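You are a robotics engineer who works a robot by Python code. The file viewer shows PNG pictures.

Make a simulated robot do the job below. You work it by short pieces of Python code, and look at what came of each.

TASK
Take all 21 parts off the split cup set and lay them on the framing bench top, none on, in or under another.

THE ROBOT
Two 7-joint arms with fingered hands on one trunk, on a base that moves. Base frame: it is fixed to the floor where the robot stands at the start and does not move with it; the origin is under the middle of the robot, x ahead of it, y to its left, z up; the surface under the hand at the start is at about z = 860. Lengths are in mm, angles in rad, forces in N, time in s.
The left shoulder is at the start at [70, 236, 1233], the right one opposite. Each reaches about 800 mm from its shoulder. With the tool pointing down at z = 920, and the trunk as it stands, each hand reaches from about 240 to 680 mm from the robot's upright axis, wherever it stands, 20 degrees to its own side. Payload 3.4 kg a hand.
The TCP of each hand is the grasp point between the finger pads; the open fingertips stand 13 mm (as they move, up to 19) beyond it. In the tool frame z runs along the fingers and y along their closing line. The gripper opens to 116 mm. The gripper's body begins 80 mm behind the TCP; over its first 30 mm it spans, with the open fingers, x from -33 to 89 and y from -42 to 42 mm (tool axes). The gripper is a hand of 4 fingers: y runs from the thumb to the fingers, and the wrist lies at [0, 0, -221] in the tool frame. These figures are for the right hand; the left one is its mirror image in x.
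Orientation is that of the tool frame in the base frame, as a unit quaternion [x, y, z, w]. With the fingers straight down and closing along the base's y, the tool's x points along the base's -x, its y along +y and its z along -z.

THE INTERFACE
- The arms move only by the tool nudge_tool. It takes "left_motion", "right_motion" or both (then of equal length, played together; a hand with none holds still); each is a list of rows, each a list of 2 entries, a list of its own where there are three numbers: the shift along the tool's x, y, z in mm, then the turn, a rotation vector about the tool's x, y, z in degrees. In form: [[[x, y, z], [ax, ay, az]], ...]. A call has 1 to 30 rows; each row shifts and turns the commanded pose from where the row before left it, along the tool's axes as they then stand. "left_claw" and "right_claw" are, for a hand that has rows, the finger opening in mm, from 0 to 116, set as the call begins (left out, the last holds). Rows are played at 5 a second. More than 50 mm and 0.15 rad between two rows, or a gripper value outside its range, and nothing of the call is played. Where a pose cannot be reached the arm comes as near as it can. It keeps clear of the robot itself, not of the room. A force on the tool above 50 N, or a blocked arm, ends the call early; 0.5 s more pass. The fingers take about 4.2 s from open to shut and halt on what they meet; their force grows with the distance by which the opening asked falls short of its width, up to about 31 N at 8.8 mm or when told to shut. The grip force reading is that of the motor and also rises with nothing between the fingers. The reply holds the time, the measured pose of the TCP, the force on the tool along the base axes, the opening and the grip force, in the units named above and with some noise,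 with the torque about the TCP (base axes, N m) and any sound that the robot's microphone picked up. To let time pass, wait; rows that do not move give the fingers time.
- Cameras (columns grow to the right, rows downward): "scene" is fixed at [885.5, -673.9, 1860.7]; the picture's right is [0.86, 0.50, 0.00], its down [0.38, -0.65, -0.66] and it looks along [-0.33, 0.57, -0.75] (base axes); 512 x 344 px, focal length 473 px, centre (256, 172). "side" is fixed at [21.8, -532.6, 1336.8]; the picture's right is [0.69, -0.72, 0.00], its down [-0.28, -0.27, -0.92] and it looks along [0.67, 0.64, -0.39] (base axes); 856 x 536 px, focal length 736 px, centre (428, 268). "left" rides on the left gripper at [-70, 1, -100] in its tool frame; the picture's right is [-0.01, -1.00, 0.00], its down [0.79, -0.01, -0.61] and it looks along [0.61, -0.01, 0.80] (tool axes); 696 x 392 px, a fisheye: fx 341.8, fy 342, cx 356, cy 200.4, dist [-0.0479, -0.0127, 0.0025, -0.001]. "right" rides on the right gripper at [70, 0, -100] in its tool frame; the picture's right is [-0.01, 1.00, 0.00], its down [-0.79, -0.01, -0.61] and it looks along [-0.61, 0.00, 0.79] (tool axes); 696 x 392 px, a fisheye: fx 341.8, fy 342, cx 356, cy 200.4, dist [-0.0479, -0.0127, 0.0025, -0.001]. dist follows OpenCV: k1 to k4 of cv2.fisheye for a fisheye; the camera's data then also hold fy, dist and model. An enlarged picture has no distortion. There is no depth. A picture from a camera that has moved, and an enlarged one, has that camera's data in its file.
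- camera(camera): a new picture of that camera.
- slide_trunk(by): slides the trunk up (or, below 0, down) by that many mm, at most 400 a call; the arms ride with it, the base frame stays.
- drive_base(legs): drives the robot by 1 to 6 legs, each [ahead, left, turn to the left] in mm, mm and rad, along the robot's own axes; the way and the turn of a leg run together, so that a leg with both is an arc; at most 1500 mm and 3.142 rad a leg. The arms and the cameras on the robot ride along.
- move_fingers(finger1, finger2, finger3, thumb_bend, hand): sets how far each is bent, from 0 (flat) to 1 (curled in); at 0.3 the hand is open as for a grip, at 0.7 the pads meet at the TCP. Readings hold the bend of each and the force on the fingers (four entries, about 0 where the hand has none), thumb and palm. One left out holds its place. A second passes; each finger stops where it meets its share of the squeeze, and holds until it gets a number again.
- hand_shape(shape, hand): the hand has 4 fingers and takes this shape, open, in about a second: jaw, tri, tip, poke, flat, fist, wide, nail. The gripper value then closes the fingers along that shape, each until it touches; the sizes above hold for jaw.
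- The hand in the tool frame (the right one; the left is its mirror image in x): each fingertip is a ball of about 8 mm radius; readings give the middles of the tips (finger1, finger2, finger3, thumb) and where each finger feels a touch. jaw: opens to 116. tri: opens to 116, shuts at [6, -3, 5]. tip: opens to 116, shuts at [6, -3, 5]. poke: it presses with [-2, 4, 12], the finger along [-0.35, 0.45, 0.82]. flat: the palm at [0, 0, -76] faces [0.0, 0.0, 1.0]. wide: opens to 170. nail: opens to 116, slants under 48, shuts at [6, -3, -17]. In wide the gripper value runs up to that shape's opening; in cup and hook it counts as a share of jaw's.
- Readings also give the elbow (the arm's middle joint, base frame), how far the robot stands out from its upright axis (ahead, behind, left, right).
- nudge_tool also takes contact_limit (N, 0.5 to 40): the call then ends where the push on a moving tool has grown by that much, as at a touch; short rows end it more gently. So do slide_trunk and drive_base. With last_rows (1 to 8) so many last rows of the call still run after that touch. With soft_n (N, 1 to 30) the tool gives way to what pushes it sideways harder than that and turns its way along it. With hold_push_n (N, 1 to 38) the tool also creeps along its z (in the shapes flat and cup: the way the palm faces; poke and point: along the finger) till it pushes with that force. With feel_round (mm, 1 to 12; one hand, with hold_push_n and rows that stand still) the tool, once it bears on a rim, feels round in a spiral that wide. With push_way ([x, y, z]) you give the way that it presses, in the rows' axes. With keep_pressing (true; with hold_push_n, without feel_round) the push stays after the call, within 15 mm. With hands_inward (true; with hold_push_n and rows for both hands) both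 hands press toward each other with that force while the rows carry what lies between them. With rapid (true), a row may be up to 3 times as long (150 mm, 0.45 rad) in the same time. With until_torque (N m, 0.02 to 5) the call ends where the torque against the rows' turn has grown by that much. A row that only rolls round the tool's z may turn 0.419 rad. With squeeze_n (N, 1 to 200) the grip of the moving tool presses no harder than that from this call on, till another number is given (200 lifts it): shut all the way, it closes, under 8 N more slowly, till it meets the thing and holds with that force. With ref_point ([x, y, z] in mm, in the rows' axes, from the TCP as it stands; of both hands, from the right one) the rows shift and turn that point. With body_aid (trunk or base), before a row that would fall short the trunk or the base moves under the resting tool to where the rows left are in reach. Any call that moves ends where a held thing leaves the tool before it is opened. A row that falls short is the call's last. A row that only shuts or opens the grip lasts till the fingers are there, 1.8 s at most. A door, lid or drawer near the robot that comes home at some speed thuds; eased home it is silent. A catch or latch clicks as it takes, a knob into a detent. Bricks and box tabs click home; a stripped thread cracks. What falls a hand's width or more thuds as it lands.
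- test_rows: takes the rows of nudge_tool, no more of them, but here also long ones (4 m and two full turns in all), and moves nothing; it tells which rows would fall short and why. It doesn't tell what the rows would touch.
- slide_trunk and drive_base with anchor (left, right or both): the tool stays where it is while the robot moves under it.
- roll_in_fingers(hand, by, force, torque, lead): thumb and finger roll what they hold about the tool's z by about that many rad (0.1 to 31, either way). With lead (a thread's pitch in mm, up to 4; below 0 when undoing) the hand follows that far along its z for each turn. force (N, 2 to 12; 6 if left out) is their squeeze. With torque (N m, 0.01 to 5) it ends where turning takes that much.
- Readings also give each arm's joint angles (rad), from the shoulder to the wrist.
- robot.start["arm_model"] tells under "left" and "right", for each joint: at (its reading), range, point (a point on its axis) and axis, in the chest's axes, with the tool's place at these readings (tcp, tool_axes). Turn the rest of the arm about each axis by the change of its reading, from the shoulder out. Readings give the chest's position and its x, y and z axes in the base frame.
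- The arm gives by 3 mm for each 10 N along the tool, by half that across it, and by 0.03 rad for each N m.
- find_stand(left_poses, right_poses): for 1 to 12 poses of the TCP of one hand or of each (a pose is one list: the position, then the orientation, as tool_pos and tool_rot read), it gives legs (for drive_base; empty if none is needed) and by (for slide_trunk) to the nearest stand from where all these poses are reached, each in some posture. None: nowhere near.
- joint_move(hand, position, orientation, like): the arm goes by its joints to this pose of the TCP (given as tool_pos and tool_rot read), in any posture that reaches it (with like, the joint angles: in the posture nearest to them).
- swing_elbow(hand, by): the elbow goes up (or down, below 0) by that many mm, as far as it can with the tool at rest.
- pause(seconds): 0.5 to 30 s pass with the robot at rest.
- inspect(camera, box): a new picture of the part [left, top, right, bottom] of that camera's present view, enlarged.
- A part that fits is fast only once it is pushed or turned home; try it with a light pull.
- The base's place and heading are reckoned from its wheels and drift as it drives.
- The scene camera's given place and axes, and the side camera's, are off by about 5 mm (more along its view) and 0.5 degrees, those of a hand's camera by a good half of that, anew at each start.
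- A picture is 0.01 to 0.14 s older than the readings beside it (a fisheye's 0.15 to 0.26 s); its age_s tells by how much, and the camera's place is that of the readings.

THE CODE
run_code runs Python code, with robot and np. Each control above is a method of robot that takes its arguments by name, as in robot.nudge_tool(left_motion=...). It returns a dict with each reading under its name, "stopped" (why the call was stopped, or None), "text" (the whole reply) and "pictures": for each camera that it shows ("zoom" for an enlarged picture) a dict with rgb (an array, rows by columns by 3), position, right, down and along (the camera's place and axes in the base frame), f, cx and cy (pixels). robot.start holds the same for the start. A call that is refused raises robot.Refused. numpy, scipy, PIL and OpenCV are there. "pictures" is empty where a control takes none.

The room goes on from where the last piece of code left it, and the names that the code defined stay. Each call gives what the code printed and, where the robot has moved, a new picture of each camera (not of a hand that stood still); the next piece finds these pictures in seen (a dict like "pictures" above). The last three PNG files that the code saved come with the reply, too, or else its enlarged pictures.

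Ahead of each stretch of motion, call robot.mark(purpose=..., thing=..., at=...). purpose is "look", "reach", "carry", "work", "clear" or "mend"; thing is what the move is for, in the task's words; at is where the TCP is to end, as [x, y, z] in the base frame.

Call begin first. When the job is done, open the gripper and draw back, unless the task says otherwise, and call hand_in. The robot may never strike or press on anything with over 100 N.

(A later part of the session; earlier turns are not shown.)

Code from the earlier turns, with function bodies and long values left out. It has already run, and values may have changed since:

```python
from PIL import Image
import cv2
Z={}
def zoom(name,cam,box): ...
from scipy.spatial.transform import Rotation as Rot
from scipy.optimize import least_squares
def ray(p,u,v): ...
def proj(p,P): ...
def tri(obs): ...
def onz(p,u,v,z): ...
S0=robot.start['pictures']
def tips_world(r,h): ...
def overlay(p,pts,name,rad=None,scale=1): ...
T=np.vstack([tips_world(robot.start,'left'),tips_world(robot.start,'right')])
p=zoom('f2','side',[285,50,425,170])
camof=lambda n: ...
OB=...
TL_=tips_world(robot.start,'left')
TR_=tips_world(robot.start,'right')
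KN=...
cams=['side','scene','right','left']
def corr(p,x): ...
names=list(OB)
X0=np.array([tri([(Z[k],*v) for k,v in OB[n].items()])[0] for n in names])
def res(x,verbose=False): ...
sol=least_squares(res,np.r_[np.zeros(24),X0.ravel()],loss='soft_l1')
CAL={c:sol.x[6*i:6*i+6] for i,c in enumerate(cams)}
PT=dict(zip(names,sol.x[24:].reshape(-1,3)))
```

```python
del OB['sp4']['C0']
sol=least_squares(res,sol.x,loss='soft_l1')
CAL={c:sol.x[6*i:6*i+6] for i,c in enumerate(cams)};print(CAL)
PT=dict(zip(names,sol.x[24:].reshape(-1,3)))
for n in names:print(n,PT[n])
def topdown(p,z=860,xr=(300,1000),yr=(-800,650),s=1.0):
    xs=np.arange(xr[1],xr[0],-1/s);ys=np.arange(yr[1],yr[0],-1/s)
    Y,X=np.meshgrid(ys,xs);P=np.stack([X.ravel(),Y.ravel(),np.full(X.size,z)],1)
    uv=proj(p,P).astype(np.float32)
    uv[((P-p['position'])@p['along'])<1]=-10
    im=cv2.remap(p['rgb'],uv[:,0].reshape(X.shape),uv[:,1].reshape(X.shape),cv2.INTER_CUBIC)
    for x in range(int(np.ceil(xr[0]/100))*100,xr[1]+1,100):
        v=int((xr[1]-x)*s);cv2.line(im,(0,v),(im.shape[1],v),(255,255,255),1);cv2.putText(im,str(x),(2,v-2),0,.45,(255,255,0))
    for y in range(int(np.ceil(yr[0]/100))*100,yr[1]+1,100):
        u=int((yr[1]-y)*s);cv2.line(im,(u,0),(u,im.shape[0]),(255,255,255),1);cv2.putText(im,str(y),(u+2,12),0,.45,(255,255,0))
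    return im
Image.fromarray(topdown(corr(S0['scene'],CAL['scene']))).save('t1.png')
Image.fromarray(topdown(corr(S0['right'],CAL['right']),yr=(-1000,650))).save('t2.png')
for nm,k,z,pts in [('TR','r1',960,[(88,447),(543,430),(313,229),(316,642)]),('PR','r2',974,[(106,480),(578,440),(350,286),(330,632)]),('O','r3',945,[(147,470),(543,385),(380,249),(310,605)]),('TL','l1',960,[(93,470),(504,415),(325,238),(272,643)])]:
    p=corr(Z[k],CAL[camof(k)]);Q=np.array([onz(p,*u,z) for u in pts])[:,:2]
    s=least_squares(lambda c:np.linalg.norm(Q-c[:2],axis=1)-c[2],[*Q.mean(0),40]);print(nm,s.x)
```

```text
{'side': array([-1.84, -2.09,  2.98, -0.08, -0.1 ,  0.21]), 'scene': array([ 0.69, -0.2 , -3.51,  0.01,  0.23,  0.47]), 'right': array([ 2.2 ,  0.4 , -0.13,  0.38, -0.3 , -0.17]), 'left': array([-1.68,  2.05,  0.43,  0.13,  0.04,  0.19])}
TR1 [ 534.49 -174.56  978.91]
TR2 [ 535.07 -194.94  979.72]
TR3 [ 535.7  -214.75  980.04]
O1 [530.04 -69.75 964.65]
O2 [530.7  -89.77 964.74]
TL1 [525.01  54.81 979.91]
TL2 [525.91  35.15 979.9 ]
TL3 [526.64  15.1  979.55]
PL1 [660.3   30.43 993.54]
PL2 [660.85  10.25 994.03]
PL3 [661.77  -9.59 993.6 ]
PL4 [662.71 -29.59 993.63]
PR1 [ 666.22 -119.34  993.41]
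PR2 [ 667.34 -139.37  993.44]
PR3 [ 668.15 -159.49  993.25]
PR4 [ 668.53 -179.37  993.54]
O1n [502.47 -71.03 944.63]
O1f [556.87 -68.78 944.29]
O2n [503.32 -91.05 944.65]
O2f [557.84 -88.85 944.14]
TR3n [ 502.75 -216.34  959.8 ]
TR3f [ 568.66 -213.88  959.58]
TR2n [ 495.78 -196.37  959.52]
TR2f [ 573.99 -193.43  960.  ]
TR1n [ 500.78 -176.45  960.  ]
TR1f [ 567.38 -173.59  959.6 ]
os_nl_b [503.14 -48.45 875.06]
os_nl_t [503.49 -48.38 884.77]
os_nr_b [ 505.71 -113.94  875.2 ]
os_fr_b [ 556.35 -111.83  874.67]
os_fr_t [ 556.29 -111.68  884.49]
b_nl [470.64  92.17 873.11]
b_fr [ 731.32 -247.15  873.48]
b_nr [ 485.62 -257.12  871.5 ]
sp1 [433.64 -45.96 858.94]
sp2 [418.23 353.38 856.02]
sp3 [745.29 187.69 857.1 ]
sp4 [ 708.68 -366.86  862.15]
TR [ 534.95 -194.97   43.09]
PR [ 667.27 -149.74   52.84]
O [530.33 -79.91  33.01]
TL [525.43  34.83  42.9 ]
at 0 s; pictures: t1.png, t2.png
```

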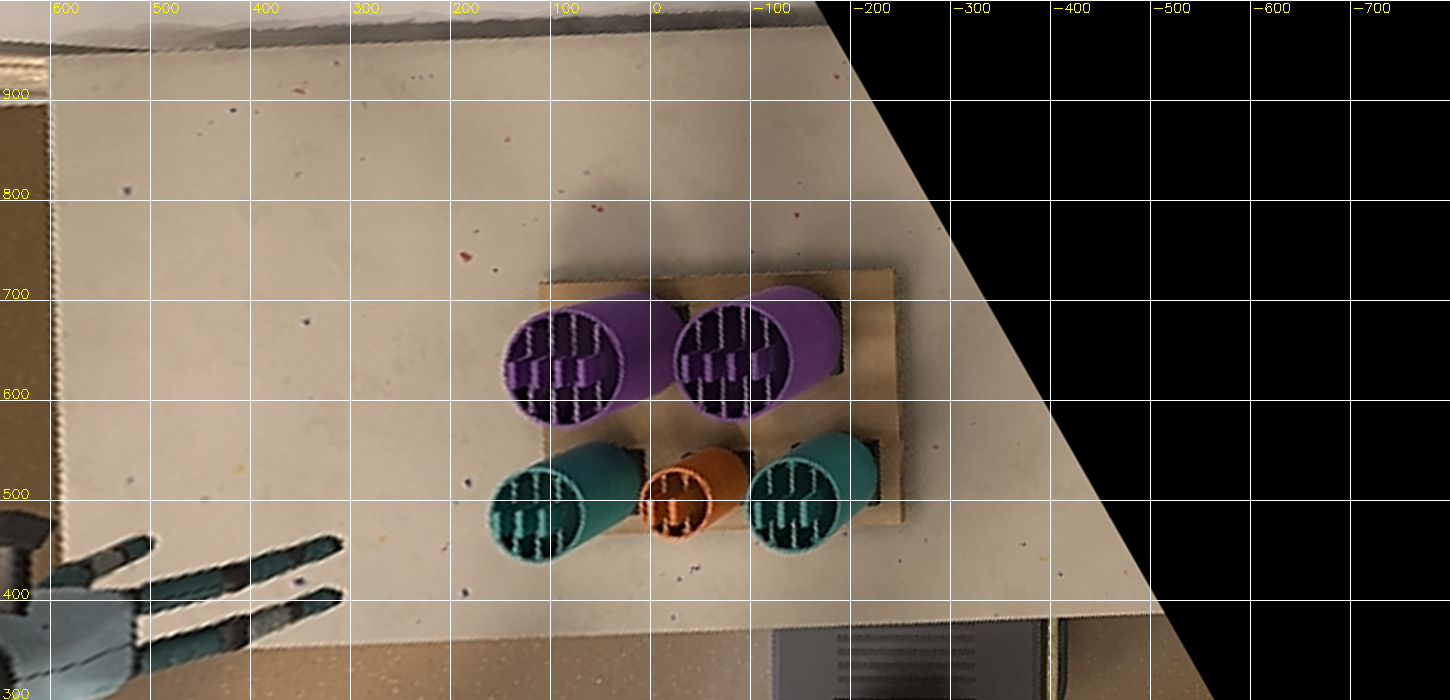

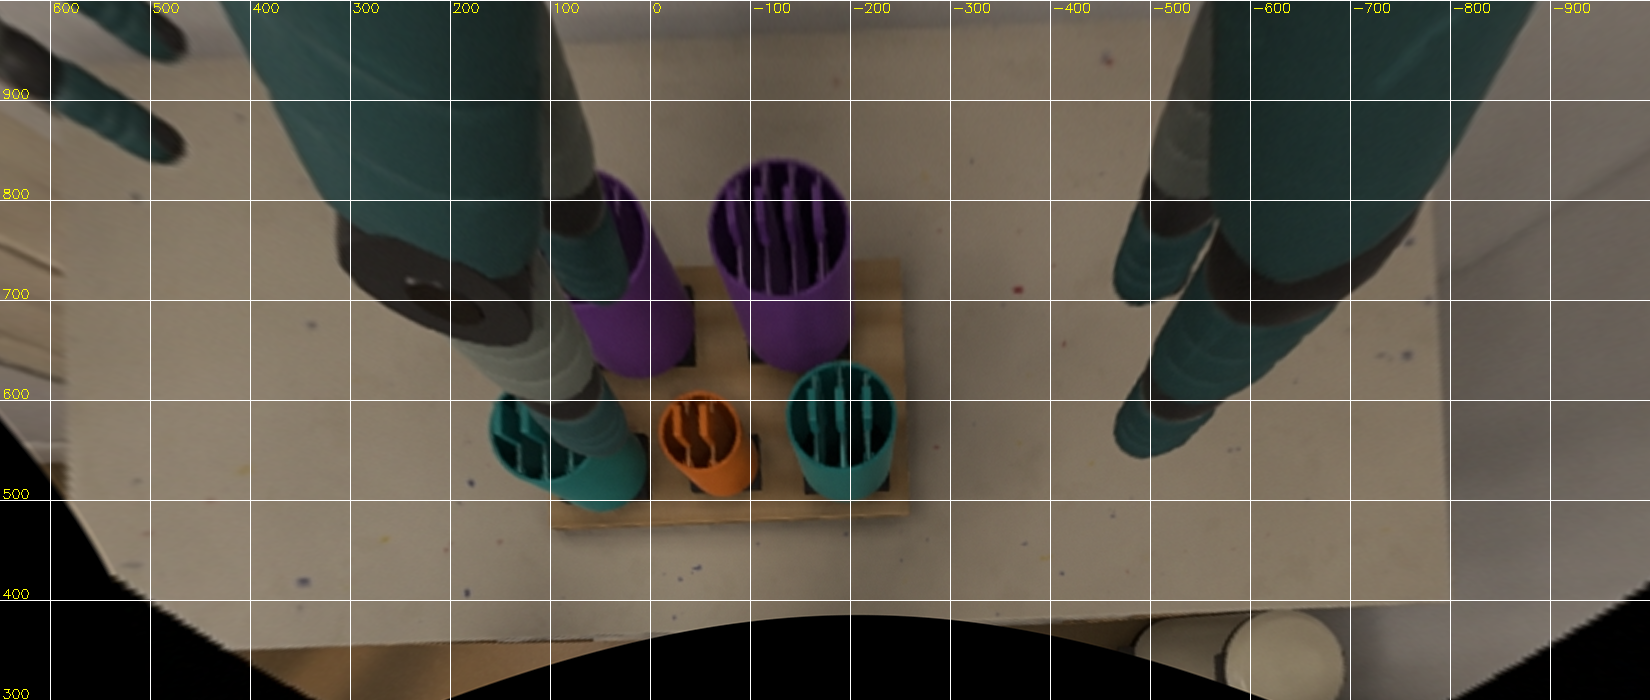

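```python
zoom('s6','side',[40,330,400,536])
zoom('l4','left',[280,150,480,330])
zoom('c5','scene',[60,170,220,330])
def Rz(a): return Rot.from_euler('z',a,degrees=True)
Rdown=Rot.from_quat([0,1,0,0])
YAW=2.3
def pose(p,R): return list(map(float,p))+list(map(float,R.as_quat()))
for yl,yr in [(90,90),(-90,-90)]:
    print(robot.find_stand(left_poses=[pose([662,-10,990],Rz(YAW+yl)*Rdown),pose([662,-10,1100],Rz(YAW+yl)*Rdown),pose([525,55,975],Rz(YAW+yl)*Rdown)],
      right_poses=[pose([666,-119,990],Rz(YAW+yr)*Rdown),pose([666,-119,1100],Rz(YAW+yr)*Rdown),pose([530,-70,960],Rz(YAW+yr)*Rdown)]))
pc=corr(S0['scene'],CAL['scene'])
for z in (0,100,150,200,250):
    print(z,[onz(pc,u/3,v/3,z) for u,v in [(245,770),(385,890),(570,635),(445,582)]])
```

```text
s6 2.38 times; it has an f, cx and cy of its own (536, 856, 3)
l4 3.14 times; it has an f, cx and cy of its own (696, 696, 3)
c5 2.15 times; it has an f, cx and cy of its own (344, 512, 3)
{'stopped': None, 'text': 'legs: None\nby: None', 'legs': None, 'by': None, 'pictures': {}}
{'stopped': None, 'text': 'legs: None\nby: None', 'legs': None, 'by': None, 'pictures': {}}
0 [array([-357.15, -100.51,    0.  ]), array([ -46.25, -147.97,    0.  ]), array([-76.08, 349.78,   0.  ]), array([-321.58,  336.24,    0.  ])]
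100 [array([-290.38, -131.36,  100.  ]), array([   3.84, -176.27,  100.  ]), array([-24.38, 294.77, 100.  ]), array([-256.71,  281.95,  100.  ])]
150 [array([-256.99, -146.79,  150.  ]), array([  28.89, -190.43,  150.  ]), array([  1.46, 267.26, 150.  ]), array([-224.28,  254.81,  150.  ])]
200 [array([-223.6 , -162.21,  200.  ]), array([  53.93, -204.58,  200.  ]), array([ 27.31, 239.75, 200.  ]), array([-191.84,  227.66,  200.  ])]
250 [array([-190.22, -177.64,  250.  ]), array([  78.98, -218.73,  250.  ]), array([ 53.15, 212.24, 250.  ]), array([-159.41,  200.52,  250.  ])]
at 0 s; pictures: scene, side, s6.png, l4.png, c5.png
```

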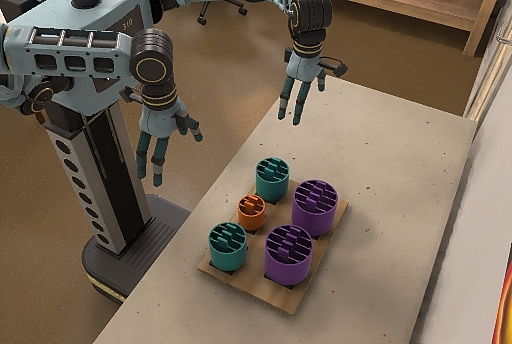

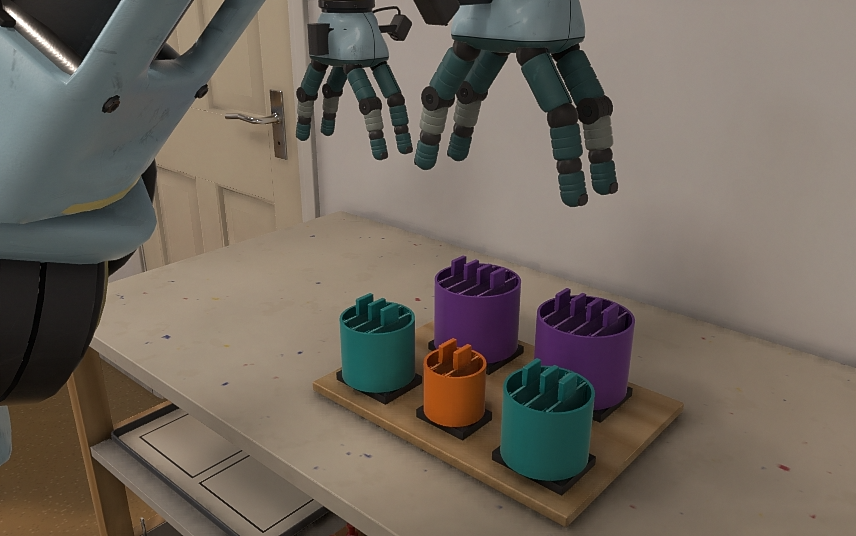

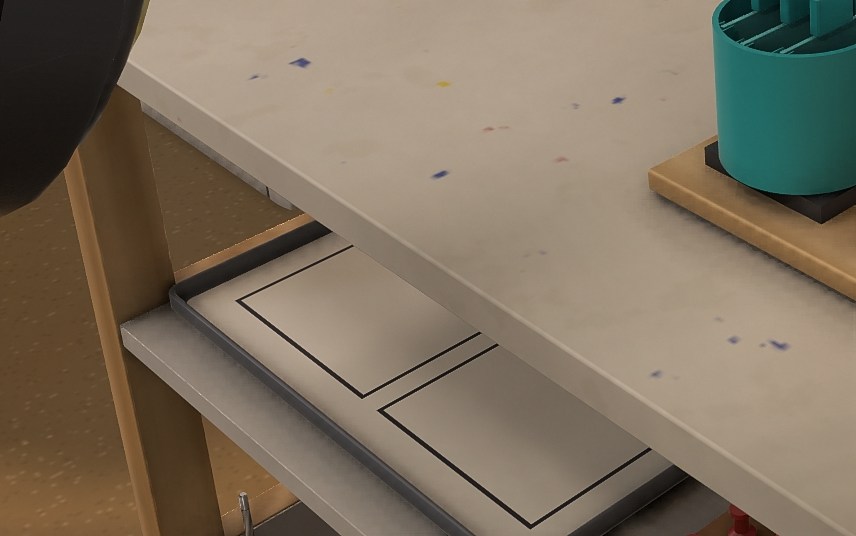

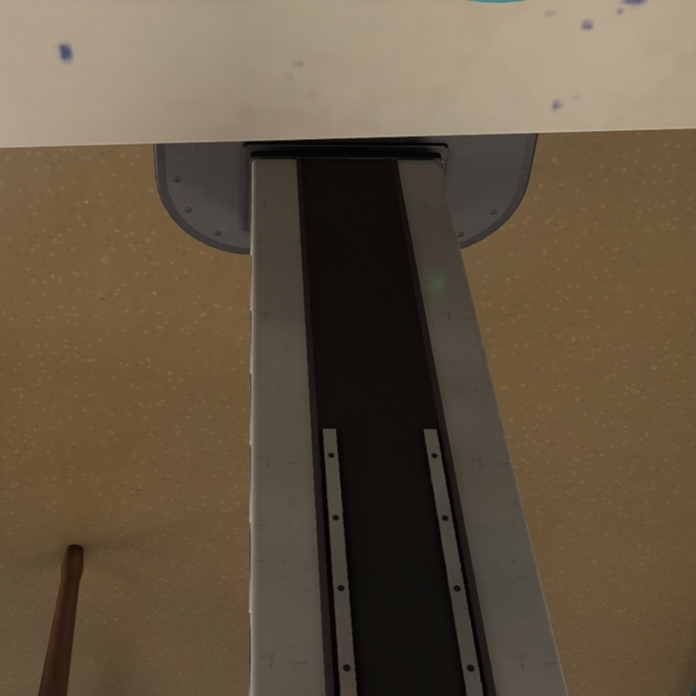

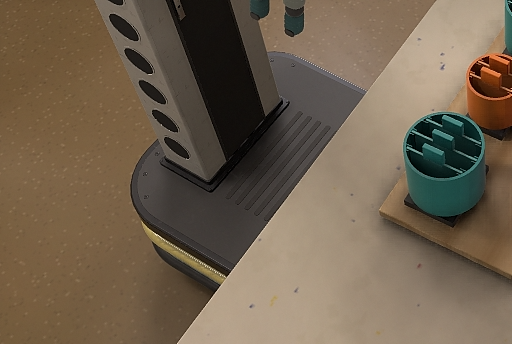

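```python
for h,ps in [('left',[[525,55,975],[600,0,990],[630,0,990],[660,30,990],[662,-10,990],[662,-10,1100],[700,236,990],[720,236,990],[740,236,990],[780,236,990]]),('right',[[535,-195,975],[530,-70,960],[666,-119,990],[668,-179,990],[666,-119,1100]])]:
    for p in ps:
        print(h,p,[robot.find_stand(**{h+'_poses':[pose(p,Rz(YAW+y)*Rdown)]})['text'].replace('\n',' ') for y in (90,-90)])
```

```text
left [525, 55, 975] ['legs: [[75.0, 0.0, 0.0]] by: 0.0', 'legs: [[75.0, 0.0, 0.0]] by: 0.0']
left [600, 0, 990] ['legs: [[75.0, -150.0, 0.0]] by: 0.0', 'legs: [[75.0, -150.0, 0.0]] by: 0.0']
left [630, 0, 990] ['legs: [[75.0, -75.0, 0.0], [0.0, 0.0, -0.262]] by: 0.0', 'legs: [[75.0, -75.0, 0.0], [0.0, 0.0, -0.262]] by: 0.0']
left [660, 30, 990] ['legs: [[75.0, -75.0, 0.0], [0.0, 0.0, -0.262]] by: 0.0', 'legs: [[75.0, -75.0, 0.0], [0.0, 0.0, -0.262]] by: 0.0']
left [662, -10, 990] ['legs: [[75.0, -150.0, 0.0], [0.0, 0.0, -0.262]] by: 0.0', 'legs: [[75.0, -150.0, 0.0], [0.0, 0.0, -0.262]] by: 0.0']
left [662, -10, 1100] ['legs: [[75.0, 0.0, 0.0], [0.0, 0.0, -0.524]] by: 0.0', 'legs: [[75.0, 0.0, 0.0], [0.0, 0.0, -0.524]] by: 0.0']
left [700, 236, 990] ['legs: [[75.0, 0.0, 0.0], [0.0, 0.0, -0.524]] by: 0.0', 'legs: [[75.0, 0.0, 0.0], [0.0, 0.0, -0.524]] by: 0.0']
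left [720, 236, 990] ['legs: [[75.0, 75.0, 0.0], [0.0, 0.0, -0.524]] by: 0.0', 'legs: [[75.0, 75.0, 0.0], [0.0, 0.0, -0.524]] by: 0.0']
left [740, 236, 990] ['legs: [[75.0, 0.0, 0.0], [0.0, 0.0, -1.047]] by: 0.0', 'legs: [[75.0, 0.0, 0.0], [0.0, 0.0, -1.047]] by: 0.0']
left [780, 236, 990] ['legs: [[75.0, 150.0, 0.0], [0.0, 0.0, -1.047]] by: 0.0', 'legs: [[75.0, 150.0, 0.0], [0.0, 0.0, -1.047]] by: 0.0']
right [535, -195, 975] ['legs: [] by: 0.0', 'legs: [] by: 0.0']
right [530, -70, 960] ['legs: [[75.0, 0.0, 0.0]] by: 0.0', 'legs: [[75.0, 0.0, 0.0]] by: 0.0']
right [666, -119, 990] ['legs: [[75.0, 75.0, 0.0], [0.0, 0.0, 0.262]] by: 0.0', 'legs: [[75.0, 75.0, 0.0], [0.0, 0.0, 0.262]] by: 0.0']
right [668, -179, 990] ['legs: [[75.0, 0.0, 0.0], [0.0, 0.0, 0.262]] by: 0.0', 'legs: [[75.0, 0.0, 0.0], [0.0, 0.0, 0.262]] by: 0.0']
right [666, -119, 1100] ['legs: [[75.0, 75.0, 0.0], [0.0, 0.0, 0.262]] by: 100.0', 'legs: [[75.0, 75.0, 0.0], [0.0, 0.0, 0.262]] by: 100.0']
at 0 s; pictures: scene, side
```

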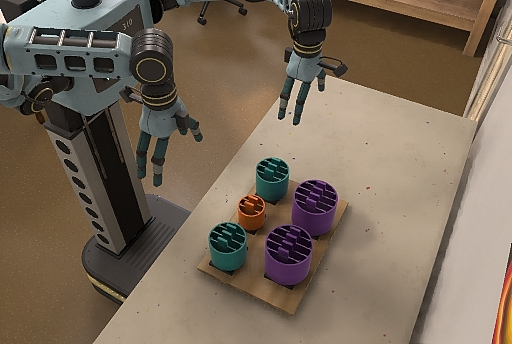

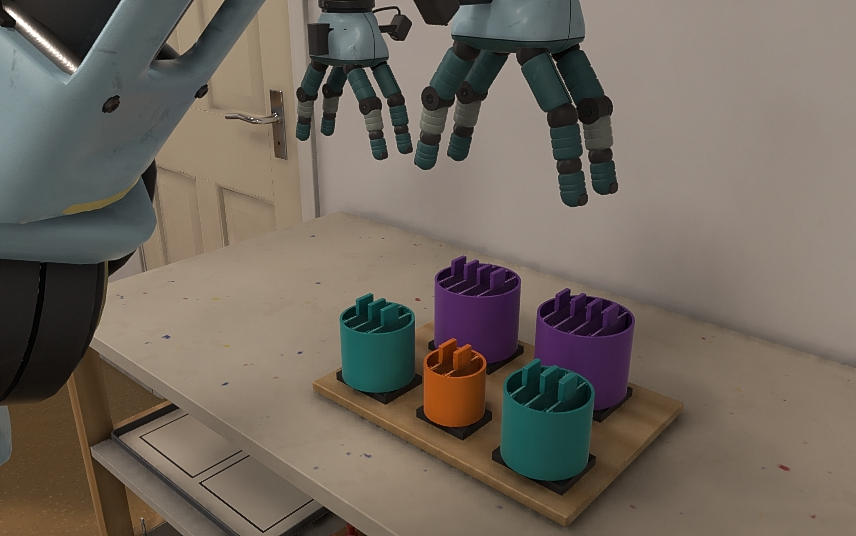

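```python
AM=robot.start['arm_model']
def fk(h,q):
    m=AM[h];R=np.eye(3);t=np.zeros(3);pts=[]
    for i in range(7):
        pts.append(R@np.array(m['point'][i])+t)
        Ri=Rot.from_rotvec(np.array(m['axis'][i])*(q[i]-m['at'][i])).as_matrix();p=np.array(m['point'][i])
        t=R@(p-Ri@p)+t;R=R@Ri
    return R@np.array(m['tcp'])+t,R@np.array(m['tool_axes']).T,np.array(pts)
for e in (0.035,0.2,0.4,0.6,0.8,1.0,2.0,2.5):
    q=list(AM['left']['at']);q[3]=e;pts=fk('left',q)[2];print(e,np.linalg.norm(pts[5]-pts[1]))
def Rx(a): return Rot.from_euler('x',a,degrees=True)
SG={'left':1,'right':-1}
Rv=Rz(90)*Rdown
def Rgrasp(h,lean): return Rz(YAW)*Rx(-SG[h]*lean)*Rv
def Rlay(h,lean,head): return Rz(YAW-SG[h]*head)*Rx(SG[h]*lean)*Rv
print(Rgrasp('left',35).as_matrix(),Rlay('left',49,45).as_matrix())
def rows_from(p0,R0,poses):
    out=[]
    for p,R in poses:
        out.append([list(map(float,R0.inv().apply(np.array(p)-p0))),list(map(float,(R0.inv()*R).as_rotvec(degrees=True)))]);p0=np.array(p,float);R0=R
    return out
st=robot.start
D=np.array([78,-65,0])
for h,seq in [('left',[([525,55,1010],Rgrasp('left',35)),([525,55,970],Rgrasp('left',35)),([525,55,1060],Rgrasp('left',35)),([420,440,870],Rlay('left',49,0)),([662,-30,1020],Rgrasp('left',35)),([662,-30,984],Rgrasp('left',35)),([662,-30,1090],Rgrasp('left',35)),([720,430,870],Rlay('left',49,45)),([662,-30,1090],Rgrasp('left',35)),([770,200,870],Rlay('left',49,90)),([525,55,1060],Rgrasp('left',35)),([520,200,870],Rlay('left',49,90)),([661,0,1000],Rgrasp('left',0)),([661,0,945],Rgrasp('left',0))]),
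 ('right',[([535,-215,1010],Rgrasp('right',35)),([535,-215,970],Rgrasp('right',35)),([535,-215,1060],Rgrasp('right',35)),([450,-620,870],Rlay('right',49,0)),([668,-179,1020],Rgrasp('right',35)),([668,-179,984],Rgrasp('right',35)),([668,-179,1090],Rgrasp('right',35)),([720,-600,870],Rlay('right',49,45)),([666,-119,1090],Rgrasp('right',35)),([770,-335,870],Rlay('right',49,90)),([530,-70,1040],Rgrasp('right',35)),([520,-335,870],Rlay('right',49,90)),([667,-150,1000],Rgrasp('right',0)),([667,-150,945],Rgrasp('right',0))])]:
    rows=rows_from(np.array(st[h+'_tool_pos']),Rot.from_quat(st[h+'_tool_rot']),[(np.array(p)-D,R) for p,R in seq])
    for part in (seq[:8],seq[:1]+seq[8:]):
        rows=rows_from(np.array(st[h+'_tool_pos']),Rot.from_quat(st[h+'_tool_rot']),[(np.array(p)-D,R) for p,R in part])
        try: print(h,robot.test_rows(**{h+'_motion':rows}))
        except robot.Refused as e: print(e)
```

```text
0.035 577.9843833702382
0.2 579.9197489820087
0.4 576.9915470975959
0.6 568.3136844279435
0.8 553.9736031530017
1.0 534.1159044573429
2.0 360.93290855191634
2.5 238.092305495726
[[ 0.03 -1.    0.02]
 [-0.82 -0.04 -0.57]
 [ 0.57 -0.   -0.82]] [[-0.44 -0.73  0.51]
 [-0.48  0.68  0.55]
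 [-0.75  0.   -0.66]]
left {'stopped': None, 'text': 'every row is in reach\nleft fingertips at the last pose, as now bent (base frame): [[604.0, 552.0, 882.0], [587.0, 534.0, 853.0], [684.0, 444.0, 853.0], [701.0, 463.0, 882.0]]', 'every row is in reach': '', 'left fingertips at the last pose, as now bent (base frame)': [[604.0, 552.0, 882.0], [587.0, 534.0, 853.0], [684.0, 444.0, 853.0], [701.0, 463.0, 882.0]], 'pictures': {}}
left {'stopped': None, 'text': 'left hand would fall short: row 5, 6 (row 5: joint 5 at its end (1 is at the shoulder); short by 32.0 mm and 0.262 rad; another posture of the arm reaches the last pose; with body_aid the robot looks for a place from which the rows are in reach)\nleft fingertips at the last pose, as now bent (base frame): [[516.0, 82.0, 941.0], [518.0, 44.0, 941.0], [650.0, 49.0, 941.0], [648.0, 87.0, 941.0]]', 'left hand would fall short': 'row 5, 6 (row 5: joint 5 at its end (1 is at the shoulder); short by 32.0 mm and 0.262 rad; another posture of the arm reaches the last pose; with body_aid the robot looks for a place from which the rows are in reach)', 'left fingertips at the last pose, as now bent (base frame)': [[516.0, 82.0, 941.0], [518.0, 44.0, 941.0], [650.0, 49.0, 941.0], [648.0, 87.0, 941.0]], 'pictures': {}}
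right {'stopped': None, 'text': 'right hand would fall short: row 5, 6, 7, 8 (row 5: joint 1, 2 at its end (1 is at the shoulder); short by 67.0 mm and 0.192 rad; another posture of the arm reaches the last pose; with body_aid the robot looks for a place from which the rows are in reach)\nright fingertips at the last pose, as now bent (base frame): [[609.0, -595.0, 881.0], [591.0, -578.0, 853.0], [680.0, -481.0, 853.0], [698.0, -498.0, 881.0]]', 'right hand would fall short': 'row 5, 6, 7, 8 (row 5: joint 1, 2 at its end (1 is at the shoulder); short by 67.0 mm and 0.192 rad; another posture of the arm reaches the last pose; with body_aid the robot looks for a place from which the rows are in reach)', 'right fingertips at the last pose, as now bent (base frame)': [[609.0, -595.0, 881.0], [591.0, -578.0, 853.0], [680.0, -481.0, 853.0], [698.0, -498.0, 881.0]], 'pictures': {}}
right {'stopped': None, 'text': 'right hand would fall short: row 2, 3, 4, 5, 6, 7 (row 2: joint 1, 2 at its end (1 is at the shoulder); short by 56.0 mm and 0.0 rad; another posture of the arm reaches the last pose; with body_aid the robot looks for a place from which the rows are in reach)\nright fingertips at the last pose, as now bent (base frame): [[523.0, -107.0, 940.0], [522.0, -69.0, 940.0], [653.0, -64.0, 940.0], [655.0, -102.0, 940.0]]', 'right hand would fall short': 'row 2, 3, 4, 5, 6, 7 (row 2: joint 1, 2 at its end (1 is at the shoulder); short by 56.0 mm and 0.0 rad; another posture of the arm reaches the last pose; with body_aid the robot looks for a place from which the rows are in reach)', 'right fingertips at the last pose, as now bent (base frame)': [[523.0, -107.0, 940.0], [522.0, -69.0, 940.0], [653.0, -64.0, 940.0], [655.0, -102.0, 940.0]], 'pictures': {}}
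at 0 s; pictures: scene, side
```

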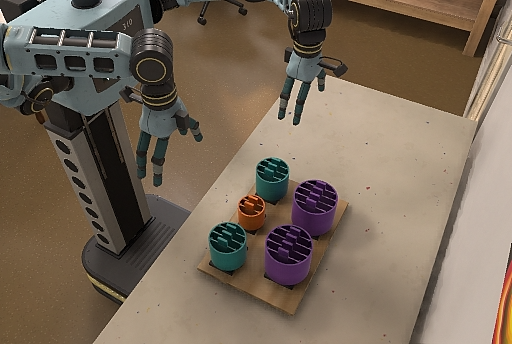

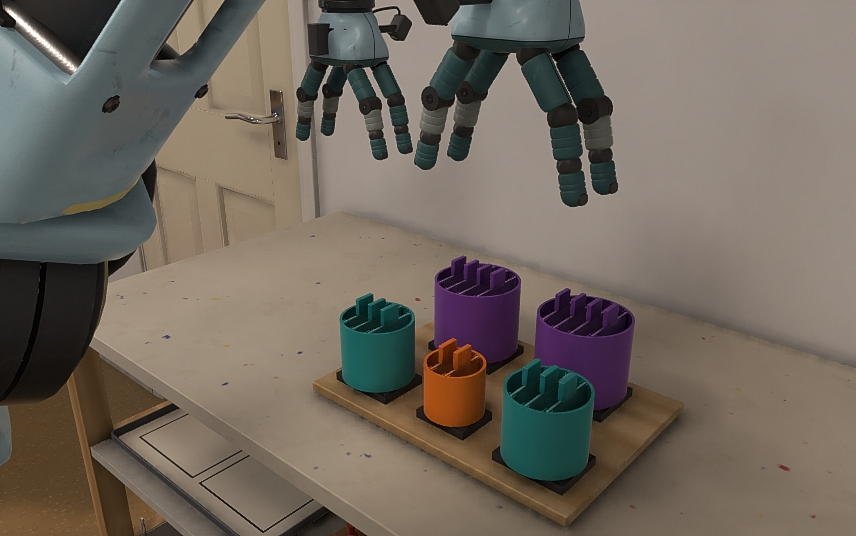

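```python
robot.mark(purpose='reach',thing='split cup set',at=[644,41,1152])
r=robot.drive_base(legs=[[85,-65,0]]);print(r['text'])
r=robot.hand_shape(shape='tip',hand='left');print(r['text'])
last=r
```

```text
time_s: 2.1
left_tool_pos: [644.4, 40.1, 1151.8]
left_tool_rot: [0.001, 1.0, 0.0, -0.001]
left_contact_force: [0.6, -0.7, -0.4]
left_ft_torque: [-0.02, 0.04, 0.01]
left_opening: 116.0
left_grasp_force: 0.1
left_shape: jaw
left_bend: [0.3, 0.3, 0.3, 0.3]
left_finger forces: [0.0, 0.1, 0.0, 0.1, 0.0, 0.0]
left_fingertips: [[-19.1, 65.8, 4.6], [18.3, 65.9, 5.1], [19.0, -66.4, 4.4], [-19.6, -65.8, 5.2]]
left_joint angles: [1.819, 0.325, -1.508, 1.093, -1.424, 1.803, -0.777]
left_elbow: [414.4, 231.5, 1301.1]
right_tool_pos: [516.9, -282.4, 1201.6]
right_tool_rot: [0.002, 1.0, 0.0, -0.001]
right_contact_force: [-0.1, -0.7, -0.3]
right_ft_torque: [-0.03, -0.01, -0.04]
right_opening: 115.8
right_grasp_force: 0.0
right_shape: jaw
right_bend: [0.3, 0.3, 0.3, 0.3]
right_finger forces: [0.0, 0.0, 0.0, 0.0, 0.0, 0.1]
right_fingertips: [[18.3, 66.6, 4.6], [-19.3, 65.7, 4.4], [-19.3, -66.5, 4.9], [18.8, -66.0, 4.3]]
right_joint angles: [-0.36, 2.532, 0.616, 1.78, -0.703, 1.431, 2.201]
right_elbow: [259.4, -443.6, 1443.3]
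trunk travel left (down, up): [-740.0, 200.0]
robot x, y, heading: [83.9, -64.1, -0.001]
stands out: [655.0, 263.0, 363.0, 456.0]
chest position: [87.1, -65.1, 1232.5]
chest axes: [[1.0, -0.0024, -0.0027], [0.0024, 1.0, 0.0003], [0.0027, -0.0003, 1.0]]
time_s: 3.0
left_tool_pos: [644.6, 39.7, 1151.7]
left_tool_rot: [0.001, 1.0, 0.0, -0.002]
left_contact_force: [1.1, -0.3, -0.1]
left_ft_torque: [-0.02, 0.01, 0.04]
left_opening: 116.0
left_grasp_force: 0.0
left_shape: tip
left_bend: [0.3, 0.3, 0.3, 0.3]
left_finger forces: [0.0, 0.0, 0.1, 0.0, 0.0, 0.0]
left_fingertips: [[-19.1, 65.8, 4.6], [18.3, 65.9, 5.1], [19.0, -66.4, 4.4], [-19.6, -65.8, 5.2]]
left_joint angles: [1.819, 0.325, -1.508, 1.094, -1.424, 1.803, -0.775]
left_elbow: [414.4, 231.5, 1301.1]
right_tool_pos: [517.2, -282.5, 1201.4]
right_tool_rot: [0.002, 1.0, 0.001, -0.001]
right_contact_force: [-0.9, 0.5, 0.6]
right_ft_torque: [0.0, 0.0, 0.01]
right_opening: 115.8
right_grasp_force: 0.1
right_shape: jaw
right_bend: [0.3, 0.3, 0.3, 0.3]
right_finger forces: [0.1, 0.0, 0.0, 0.0, 0.0, 0.0]
right_fingertips: [[18.3, 66.6, 4.6], [-19.3, 65.7, 4.4], [-19.3, -66.5, 4.9], [18.8, -66.0, 4.3]]
right_joint angles: [-0.358, 2.532, 0.616, 1.782, -0.703, 1.431, 2.203]
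right_elbow: [259.4, -443.6, 1443.3]
trunk travel left (down, up): [-740.0, 200.0]
robot x, y, heading: [84.0, -64.1, -0.001]
stands out: [656.0, 263.0, 363.0, 456.0]
chest position: [87.6, -65.4, 1232.5]
chest axes: [[1.0, -0.0025, -0.0031], [0.0025, 1.0, 0.0005], [0.0031, -0.0005, 1.0]]
at 3 s; pictures: scene, right, left, side
```

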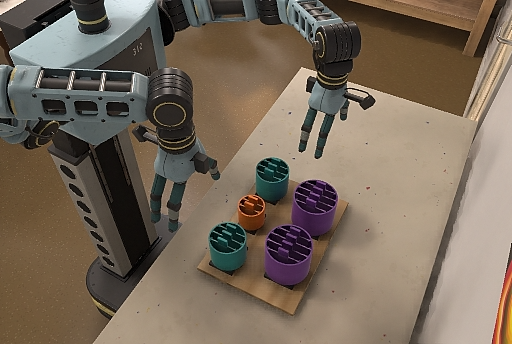

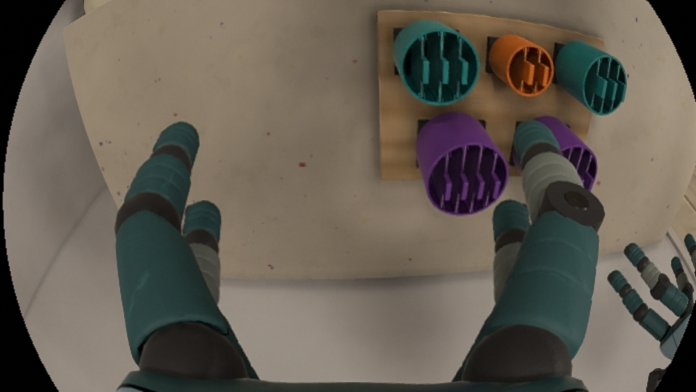

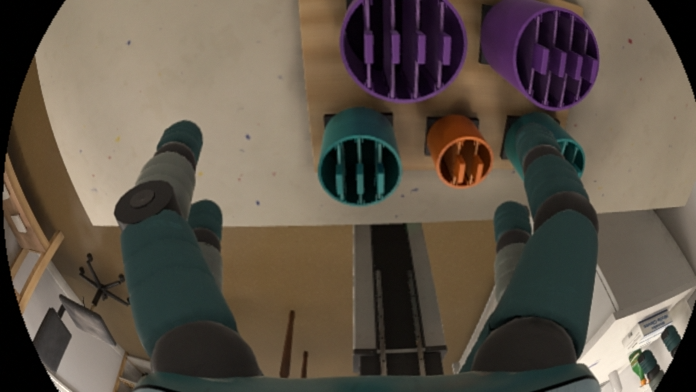

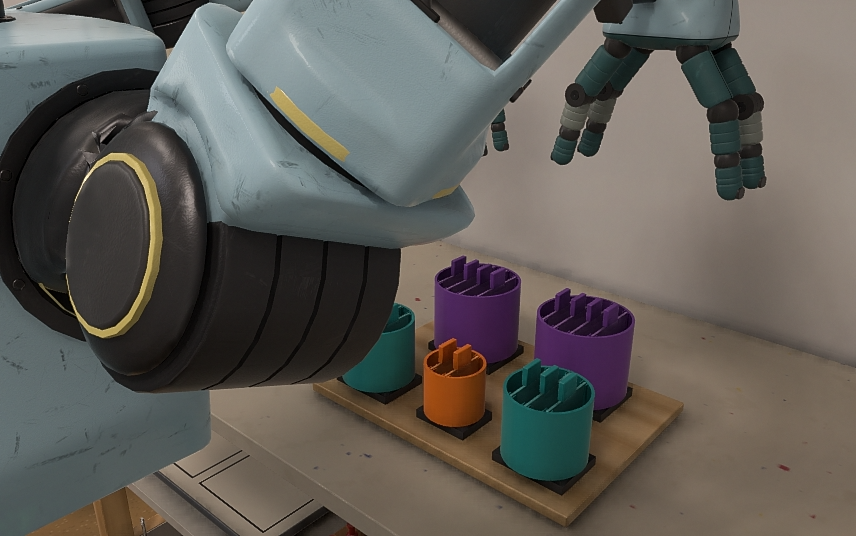

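```python
YAW=2.38
O0=np.array([530.3,-79.9,0.])
EX=Rz(YAW).apply([1,0,0]);EY=Rz(YAW).apply([0,1,0]);EZ=np.array([0,0,1.])
CUP={'TL':dict(c=(0,115),R=43,z=959.8,n=3),'O':dict(c=(0,0),R=33,z=944.7,n=2),'TR':dict(c=(0,-115),R=43,z=959.8,n=3),'PL':dict(c=(134.4,75),R=53,z=974.2,n=4),'PR':dict(c=(134.4,-75),R=53,z=974.2,n=4)}
def cupc(k): c=CUP[k];return O0+EX*c['c'][0]+EY*c['c'][1]+EZ*c['z']
def tabc(n):
    k=n[:-1];i=int(n[-1]);return cupc(k)+EY*20*((CUP[k]['n']+1)/2-i)+EZ*10
GONE=set()
def model_lines():
    L=[];t=np.linspace(0,2*np.pi,73)[:,None]
    for k,c in CUP.items():
        if k in GONE: continue
        for R in (c['R'],c['R']-3): L.append(cupc(k)+R*(np.cos(t)*EX+np.sin(t)*EY))
        for i in range(1,c['n']+1):
            if k+str(i) in GONE: continue
            p=tabc(k+str(i))
            L.append(np.array([p+EZ*10+a*15*EX+b*3*EY for a,b in [(1,1),(1,-1),(-1,-1),(-1,1),(1,1)]]))
    return L
def draw(p,name,lines=None,off=np.zeros(3),tips=None):
    im=p['rgb'].copy()
    for l in (model_lines() if lines is None else lines):
        l=l+off
        if (((l-p['position'])@p['along'])<10).any(): continue
        uv=proj(p,l)
        if np.abs(uv).max()>1e4: continue
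        cv2.polylines(im,[(uv*16).astype(np.int32)],False,(255,255,0),1,cv2.LINE_AA,4)
    if tips is not None:
        t=np.linspace(0,2*np.pi,37)[:,None]
        for P in tips:
            d=P-p['position'];d/=np.linalg.norm(d);a=np.cross(d,p['down']);a/=np.linalg.norm(a);b=np.cross(d,a)
            if d@p['along']<.1: continue
            cv2.polylines(im,[(proj(p,P+8*(np.cos(t)*a+np.sin(t)*b))*16).astype(np.int32)],False,(255,80,80),1,cv2.LINE_AA,4)
    Image.fromarray(im).save(name)
def zc(cam,box): return corr(robot.inspect(camera=cam,box=box)['pictures']['zoom'],CAL[cam])
pl=zc('left',[310,0,520,210]);draw(pl,'o1.png')
pr=zc('right',[380,10,580,220]);draw(pr,'o2.png')
ps=zc('side',[420,100,800,380]);draw(ps,'o3.png',tips=tips_world(last,'right'))
```

```text
at 3 s; pictures: o1.png, o2.png, o3.png
```

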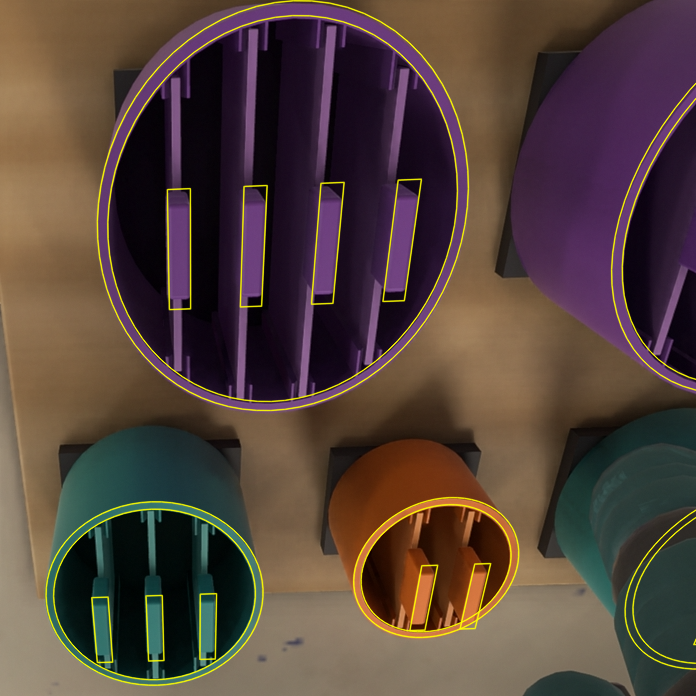

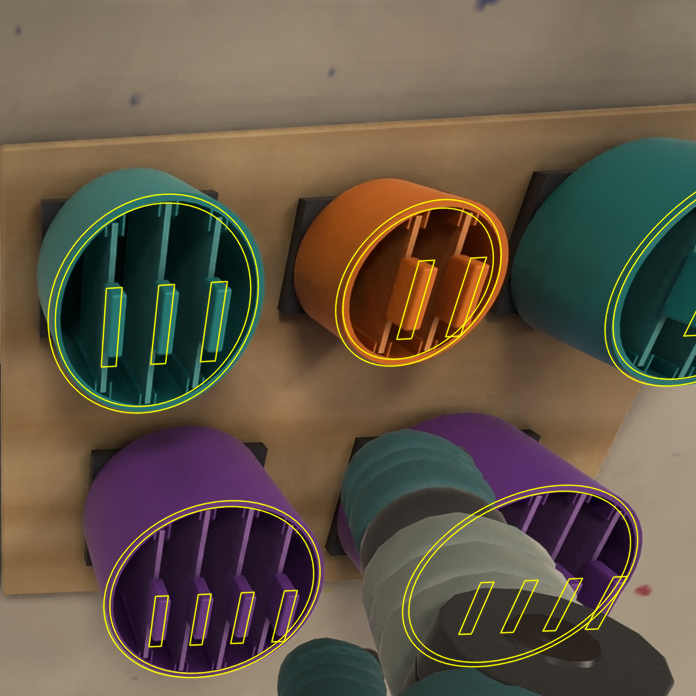

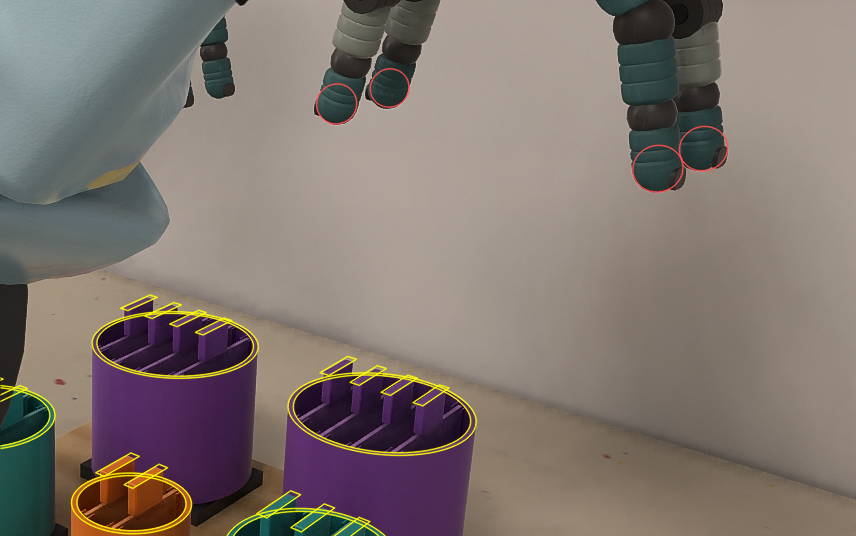

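```python
from scipy.spatial.transform import Slerp
CMD={h:[np.array(last[h+'_tool_pos'],float),Rot.from_quat(last[h+'_tool_rot'])] for h in ('left','right')}
PIN={'left':np.array([-9.,-2,5]),'right':np.array([9.,-2,5])}
def sm(x): x=np.clip(x,0,1);return x*x*(3-2*x)
def timed(P,Rs,vmax=42.,wmax=8.0,acc=14.,v0=0,v1=0):
    """dense TCP poses -> row poses; vmax mm/row (scalar or per sample), acc mm/row^2"""
    P=np.array(P);n=len(P)
    dp=np.linalg.norm(np.diff(P,axis=0),axis=1);dr=np.degrees((Rs[:-1].inv()*Rs[1:]).magnitude())
    ds=np.maximum(np.maximum(dp,dr*42./wmax),1e-6)
    v=np.broadcast_to(np.array(vmax,float),(n,)).copy();v[0]=v0;v[-1]=v1
    for i in range(1,n): v[i]=min(v[i],np.sqrt(v[i-1]**2+2*acc*ds[i-1]))
    for i in range(n-2,-1,-1): v[i]=min(v[i],np.sqrt(v[i+1]**2+2*acc*ds[i]))
    t=np.r_[0,np.cumsum(ds/np.maximum((v[1:]+v[:-1])/2,1e-3))]
    N=max(1,int(np.ceil(t[-1])));tt=np.linspace(0,t[-1],N+1)[1:];tt[-1]=t[-1]
    Rr=Slerp(t,Rs)(tt)
    return [(np.array([np.interp(x,t,P[:,k]) for k in range(3)]),Rr[i]) for i,x in enumerate(tt)]
def bez(C,n=200):
    from math import comb
    C=np.array(C,float);m=len(C)-1;s=np.linspace(0,1,n)[:,None]
    return sum(comb(m,i)*s**i*(1-s)**(m-i)*C[i] for i in range(m+1))
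def slerp(R0,R1,s): return Slerp([0,1],Rot.concatenate([R0,R1]))(np.clip(s,0,1))
def pinpos(h,pin=None): return CMD[h][0]+CMD[h][1].apply(PIN[h] if pin is None else pin)
def curve(h,ctrl,R1,pin=None,**kw):
    pin=PIN[h] if pin is None else pin
    Q=bez([pinpos(h,pin)]+list(ctrl));Rs=slerp(CMD[h][1],R1,np.linspace(0,1,len(Q)))
    return timed(Q-Rs.apply(pin),Rs,**kw)
def brief(r,h):
    R=Rot.from_quat(r[h+'_tool_rot'])
    print(f"t={r['time_s']} stop={r['stopped']} pos={r[h+'_tool_pos']} err={np.array(r[h+'_tool_pos'])-CMD[h][0]} rerr={(R*CMD[h][1].inv()).as_rotvec(degrees=True)} F={r[h+'_contact_force']} open={r[h+'_opening']} grip={r[h+'_grasp_force']} ff={r[h+'_finger forces']} q={r[h+'_joint angles']} elbow={r[h+'_elbow']}")
    ex={k:v for k,v in r.items() if k not in robot.start}
    if ex: print('   ',ex)
def play(h,poses,claw=None,test=True,**kw):
    global last
    rows=rows_from(CMD[h][0],CMD[h][1],poses)
    if test:
        t=robot.test_rows(**{h+'_motion':rows})['text']
        if not t.startswith('every row'): raise RuntimeError(t)
    a={h+'_motion':rows}
    if claw is not None: a[h+'_claw']=claw
    r=robot.nudge_tool(**a,**kw);last=r
    CMD[h]=[np.array(poses[-1][0],float),poses[-1][1]]
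    print(len(rows),'rows',end=' ');brief(r,h)
    if r['stopped']: CMD[h]=[np.array(r[h+'_tool_pos'],float),Rot.from_quat(r[h+'_tool_rot'])]
    return r
h='left'
Rg=Rgrasp(h,42)
ps=curve(h,[tabc('TL1')+[10,0,130],tabc('TL1')+[0,0,42]],Rg)
robot.mark(purpose='reach',thing='divider of the left teal cup',at=list(map(float,tabc('TL1')-Rg.apply(PIN[h]))))
r=play(h,ps,claw=42)
print(r['left_fingertips'],r['left_bend'])
```

```text
16 rows t=7.2 stop=None pos=[521.4, 51.5, 1022.0] err=[-1.43 -0.06  0.46] rerr=[-0.02 -0.23 -0.04] F=[-1.1, 0.6, 0.6] open=42.2 grip=0.0 ff=[0.1, 0.0, 0.0, 0.0, 0.1, 0.0] q=[1.339, 1.148, -1.45, 2.0, -1.171, 0.979, 0.716] elbow=[290.0, 409.7, 1206.5]
    {"left joints allow a turn about the tool's z of": [3.665, -2.269]}
[[-19.6, 29.3, 4.0], [19.2, 28.7, 4.3], [19.2, -28.9, 3.5], [-19.5, -29.2, 5.1]] [0.56, 0.56, 0.56, 0.55]
at 7 s; pictures: scene, left, side
```

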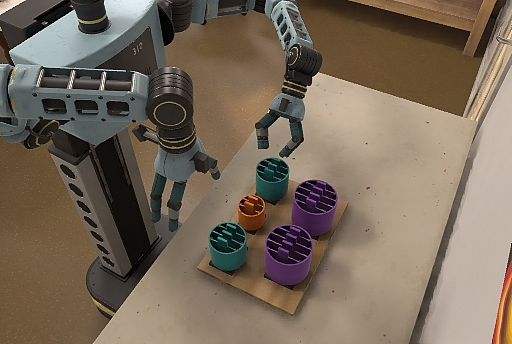

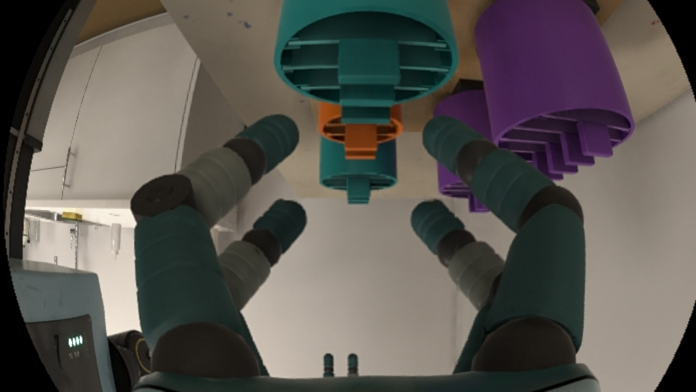

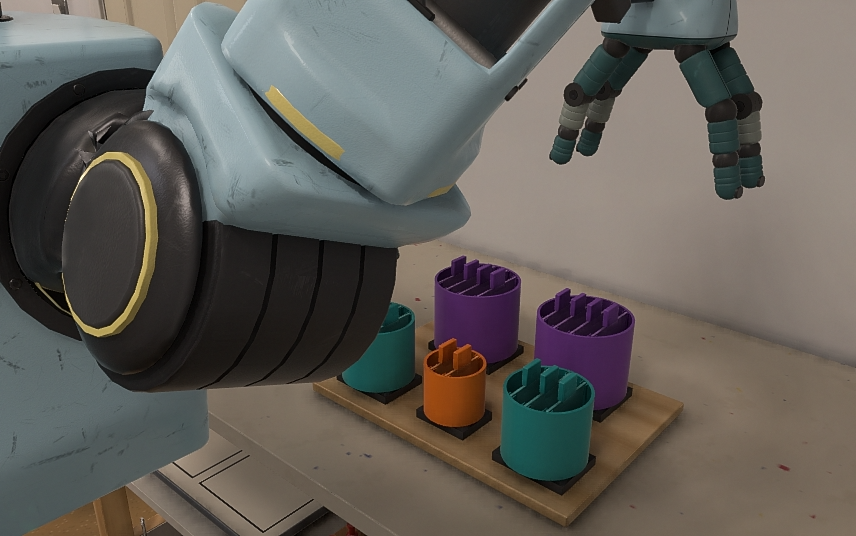

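```python
TW=13.5
def model_lines():
    L=[];t=np.linspace(0,2*np.pi,73)[:,None]
    for k,c in CUP.items():
        if k in GONE: continue
        for R in (c['R'],c['R']-3): L.append(cupc(k)+R*(np.cos(t)*EX+np.sin(t)*EY))
        for i in range(1,c['n']+1):
            if k+str(i) in GONE: continue
            p=tabc(k+str(i))
            L.append(np.array([p+EZ*10+a*TW*EX+b*3*EY for a,b in [(1,1),(1,-1),(-1,-1),(-1,1),(1,1)]]))
    return L
PIN={'left':np.array([-19.2,0,4.6]),'right':np.array([19.,0,4.6])}
rr=robot.camera(camera='left');print(rr['text'])
pl=zc('left',[235,0,485,175]);draw(pl,'o1.png',tips=tips_world(last,'left'));Image.fromarray(pl['rgb']).save('o2.png')
ps=zc('scene',[235,85,335,190]);draw(ps,'o3.png',tips=tips_world(last,'left'))
print([robot.camera(camera='left')['pictures']['left']['position'] for i in range(4)])
```

```text
taken
[array([ 517.5,  169.2, 1047.2]), array([ 517.5,  169.2, 1047.2]), array([ 517.5,  169.2, 1047.2]), array([ 517.5,  169.2, 1047.2])]
at 7 s; pictures: o1.png, o2.png, o3.png
```

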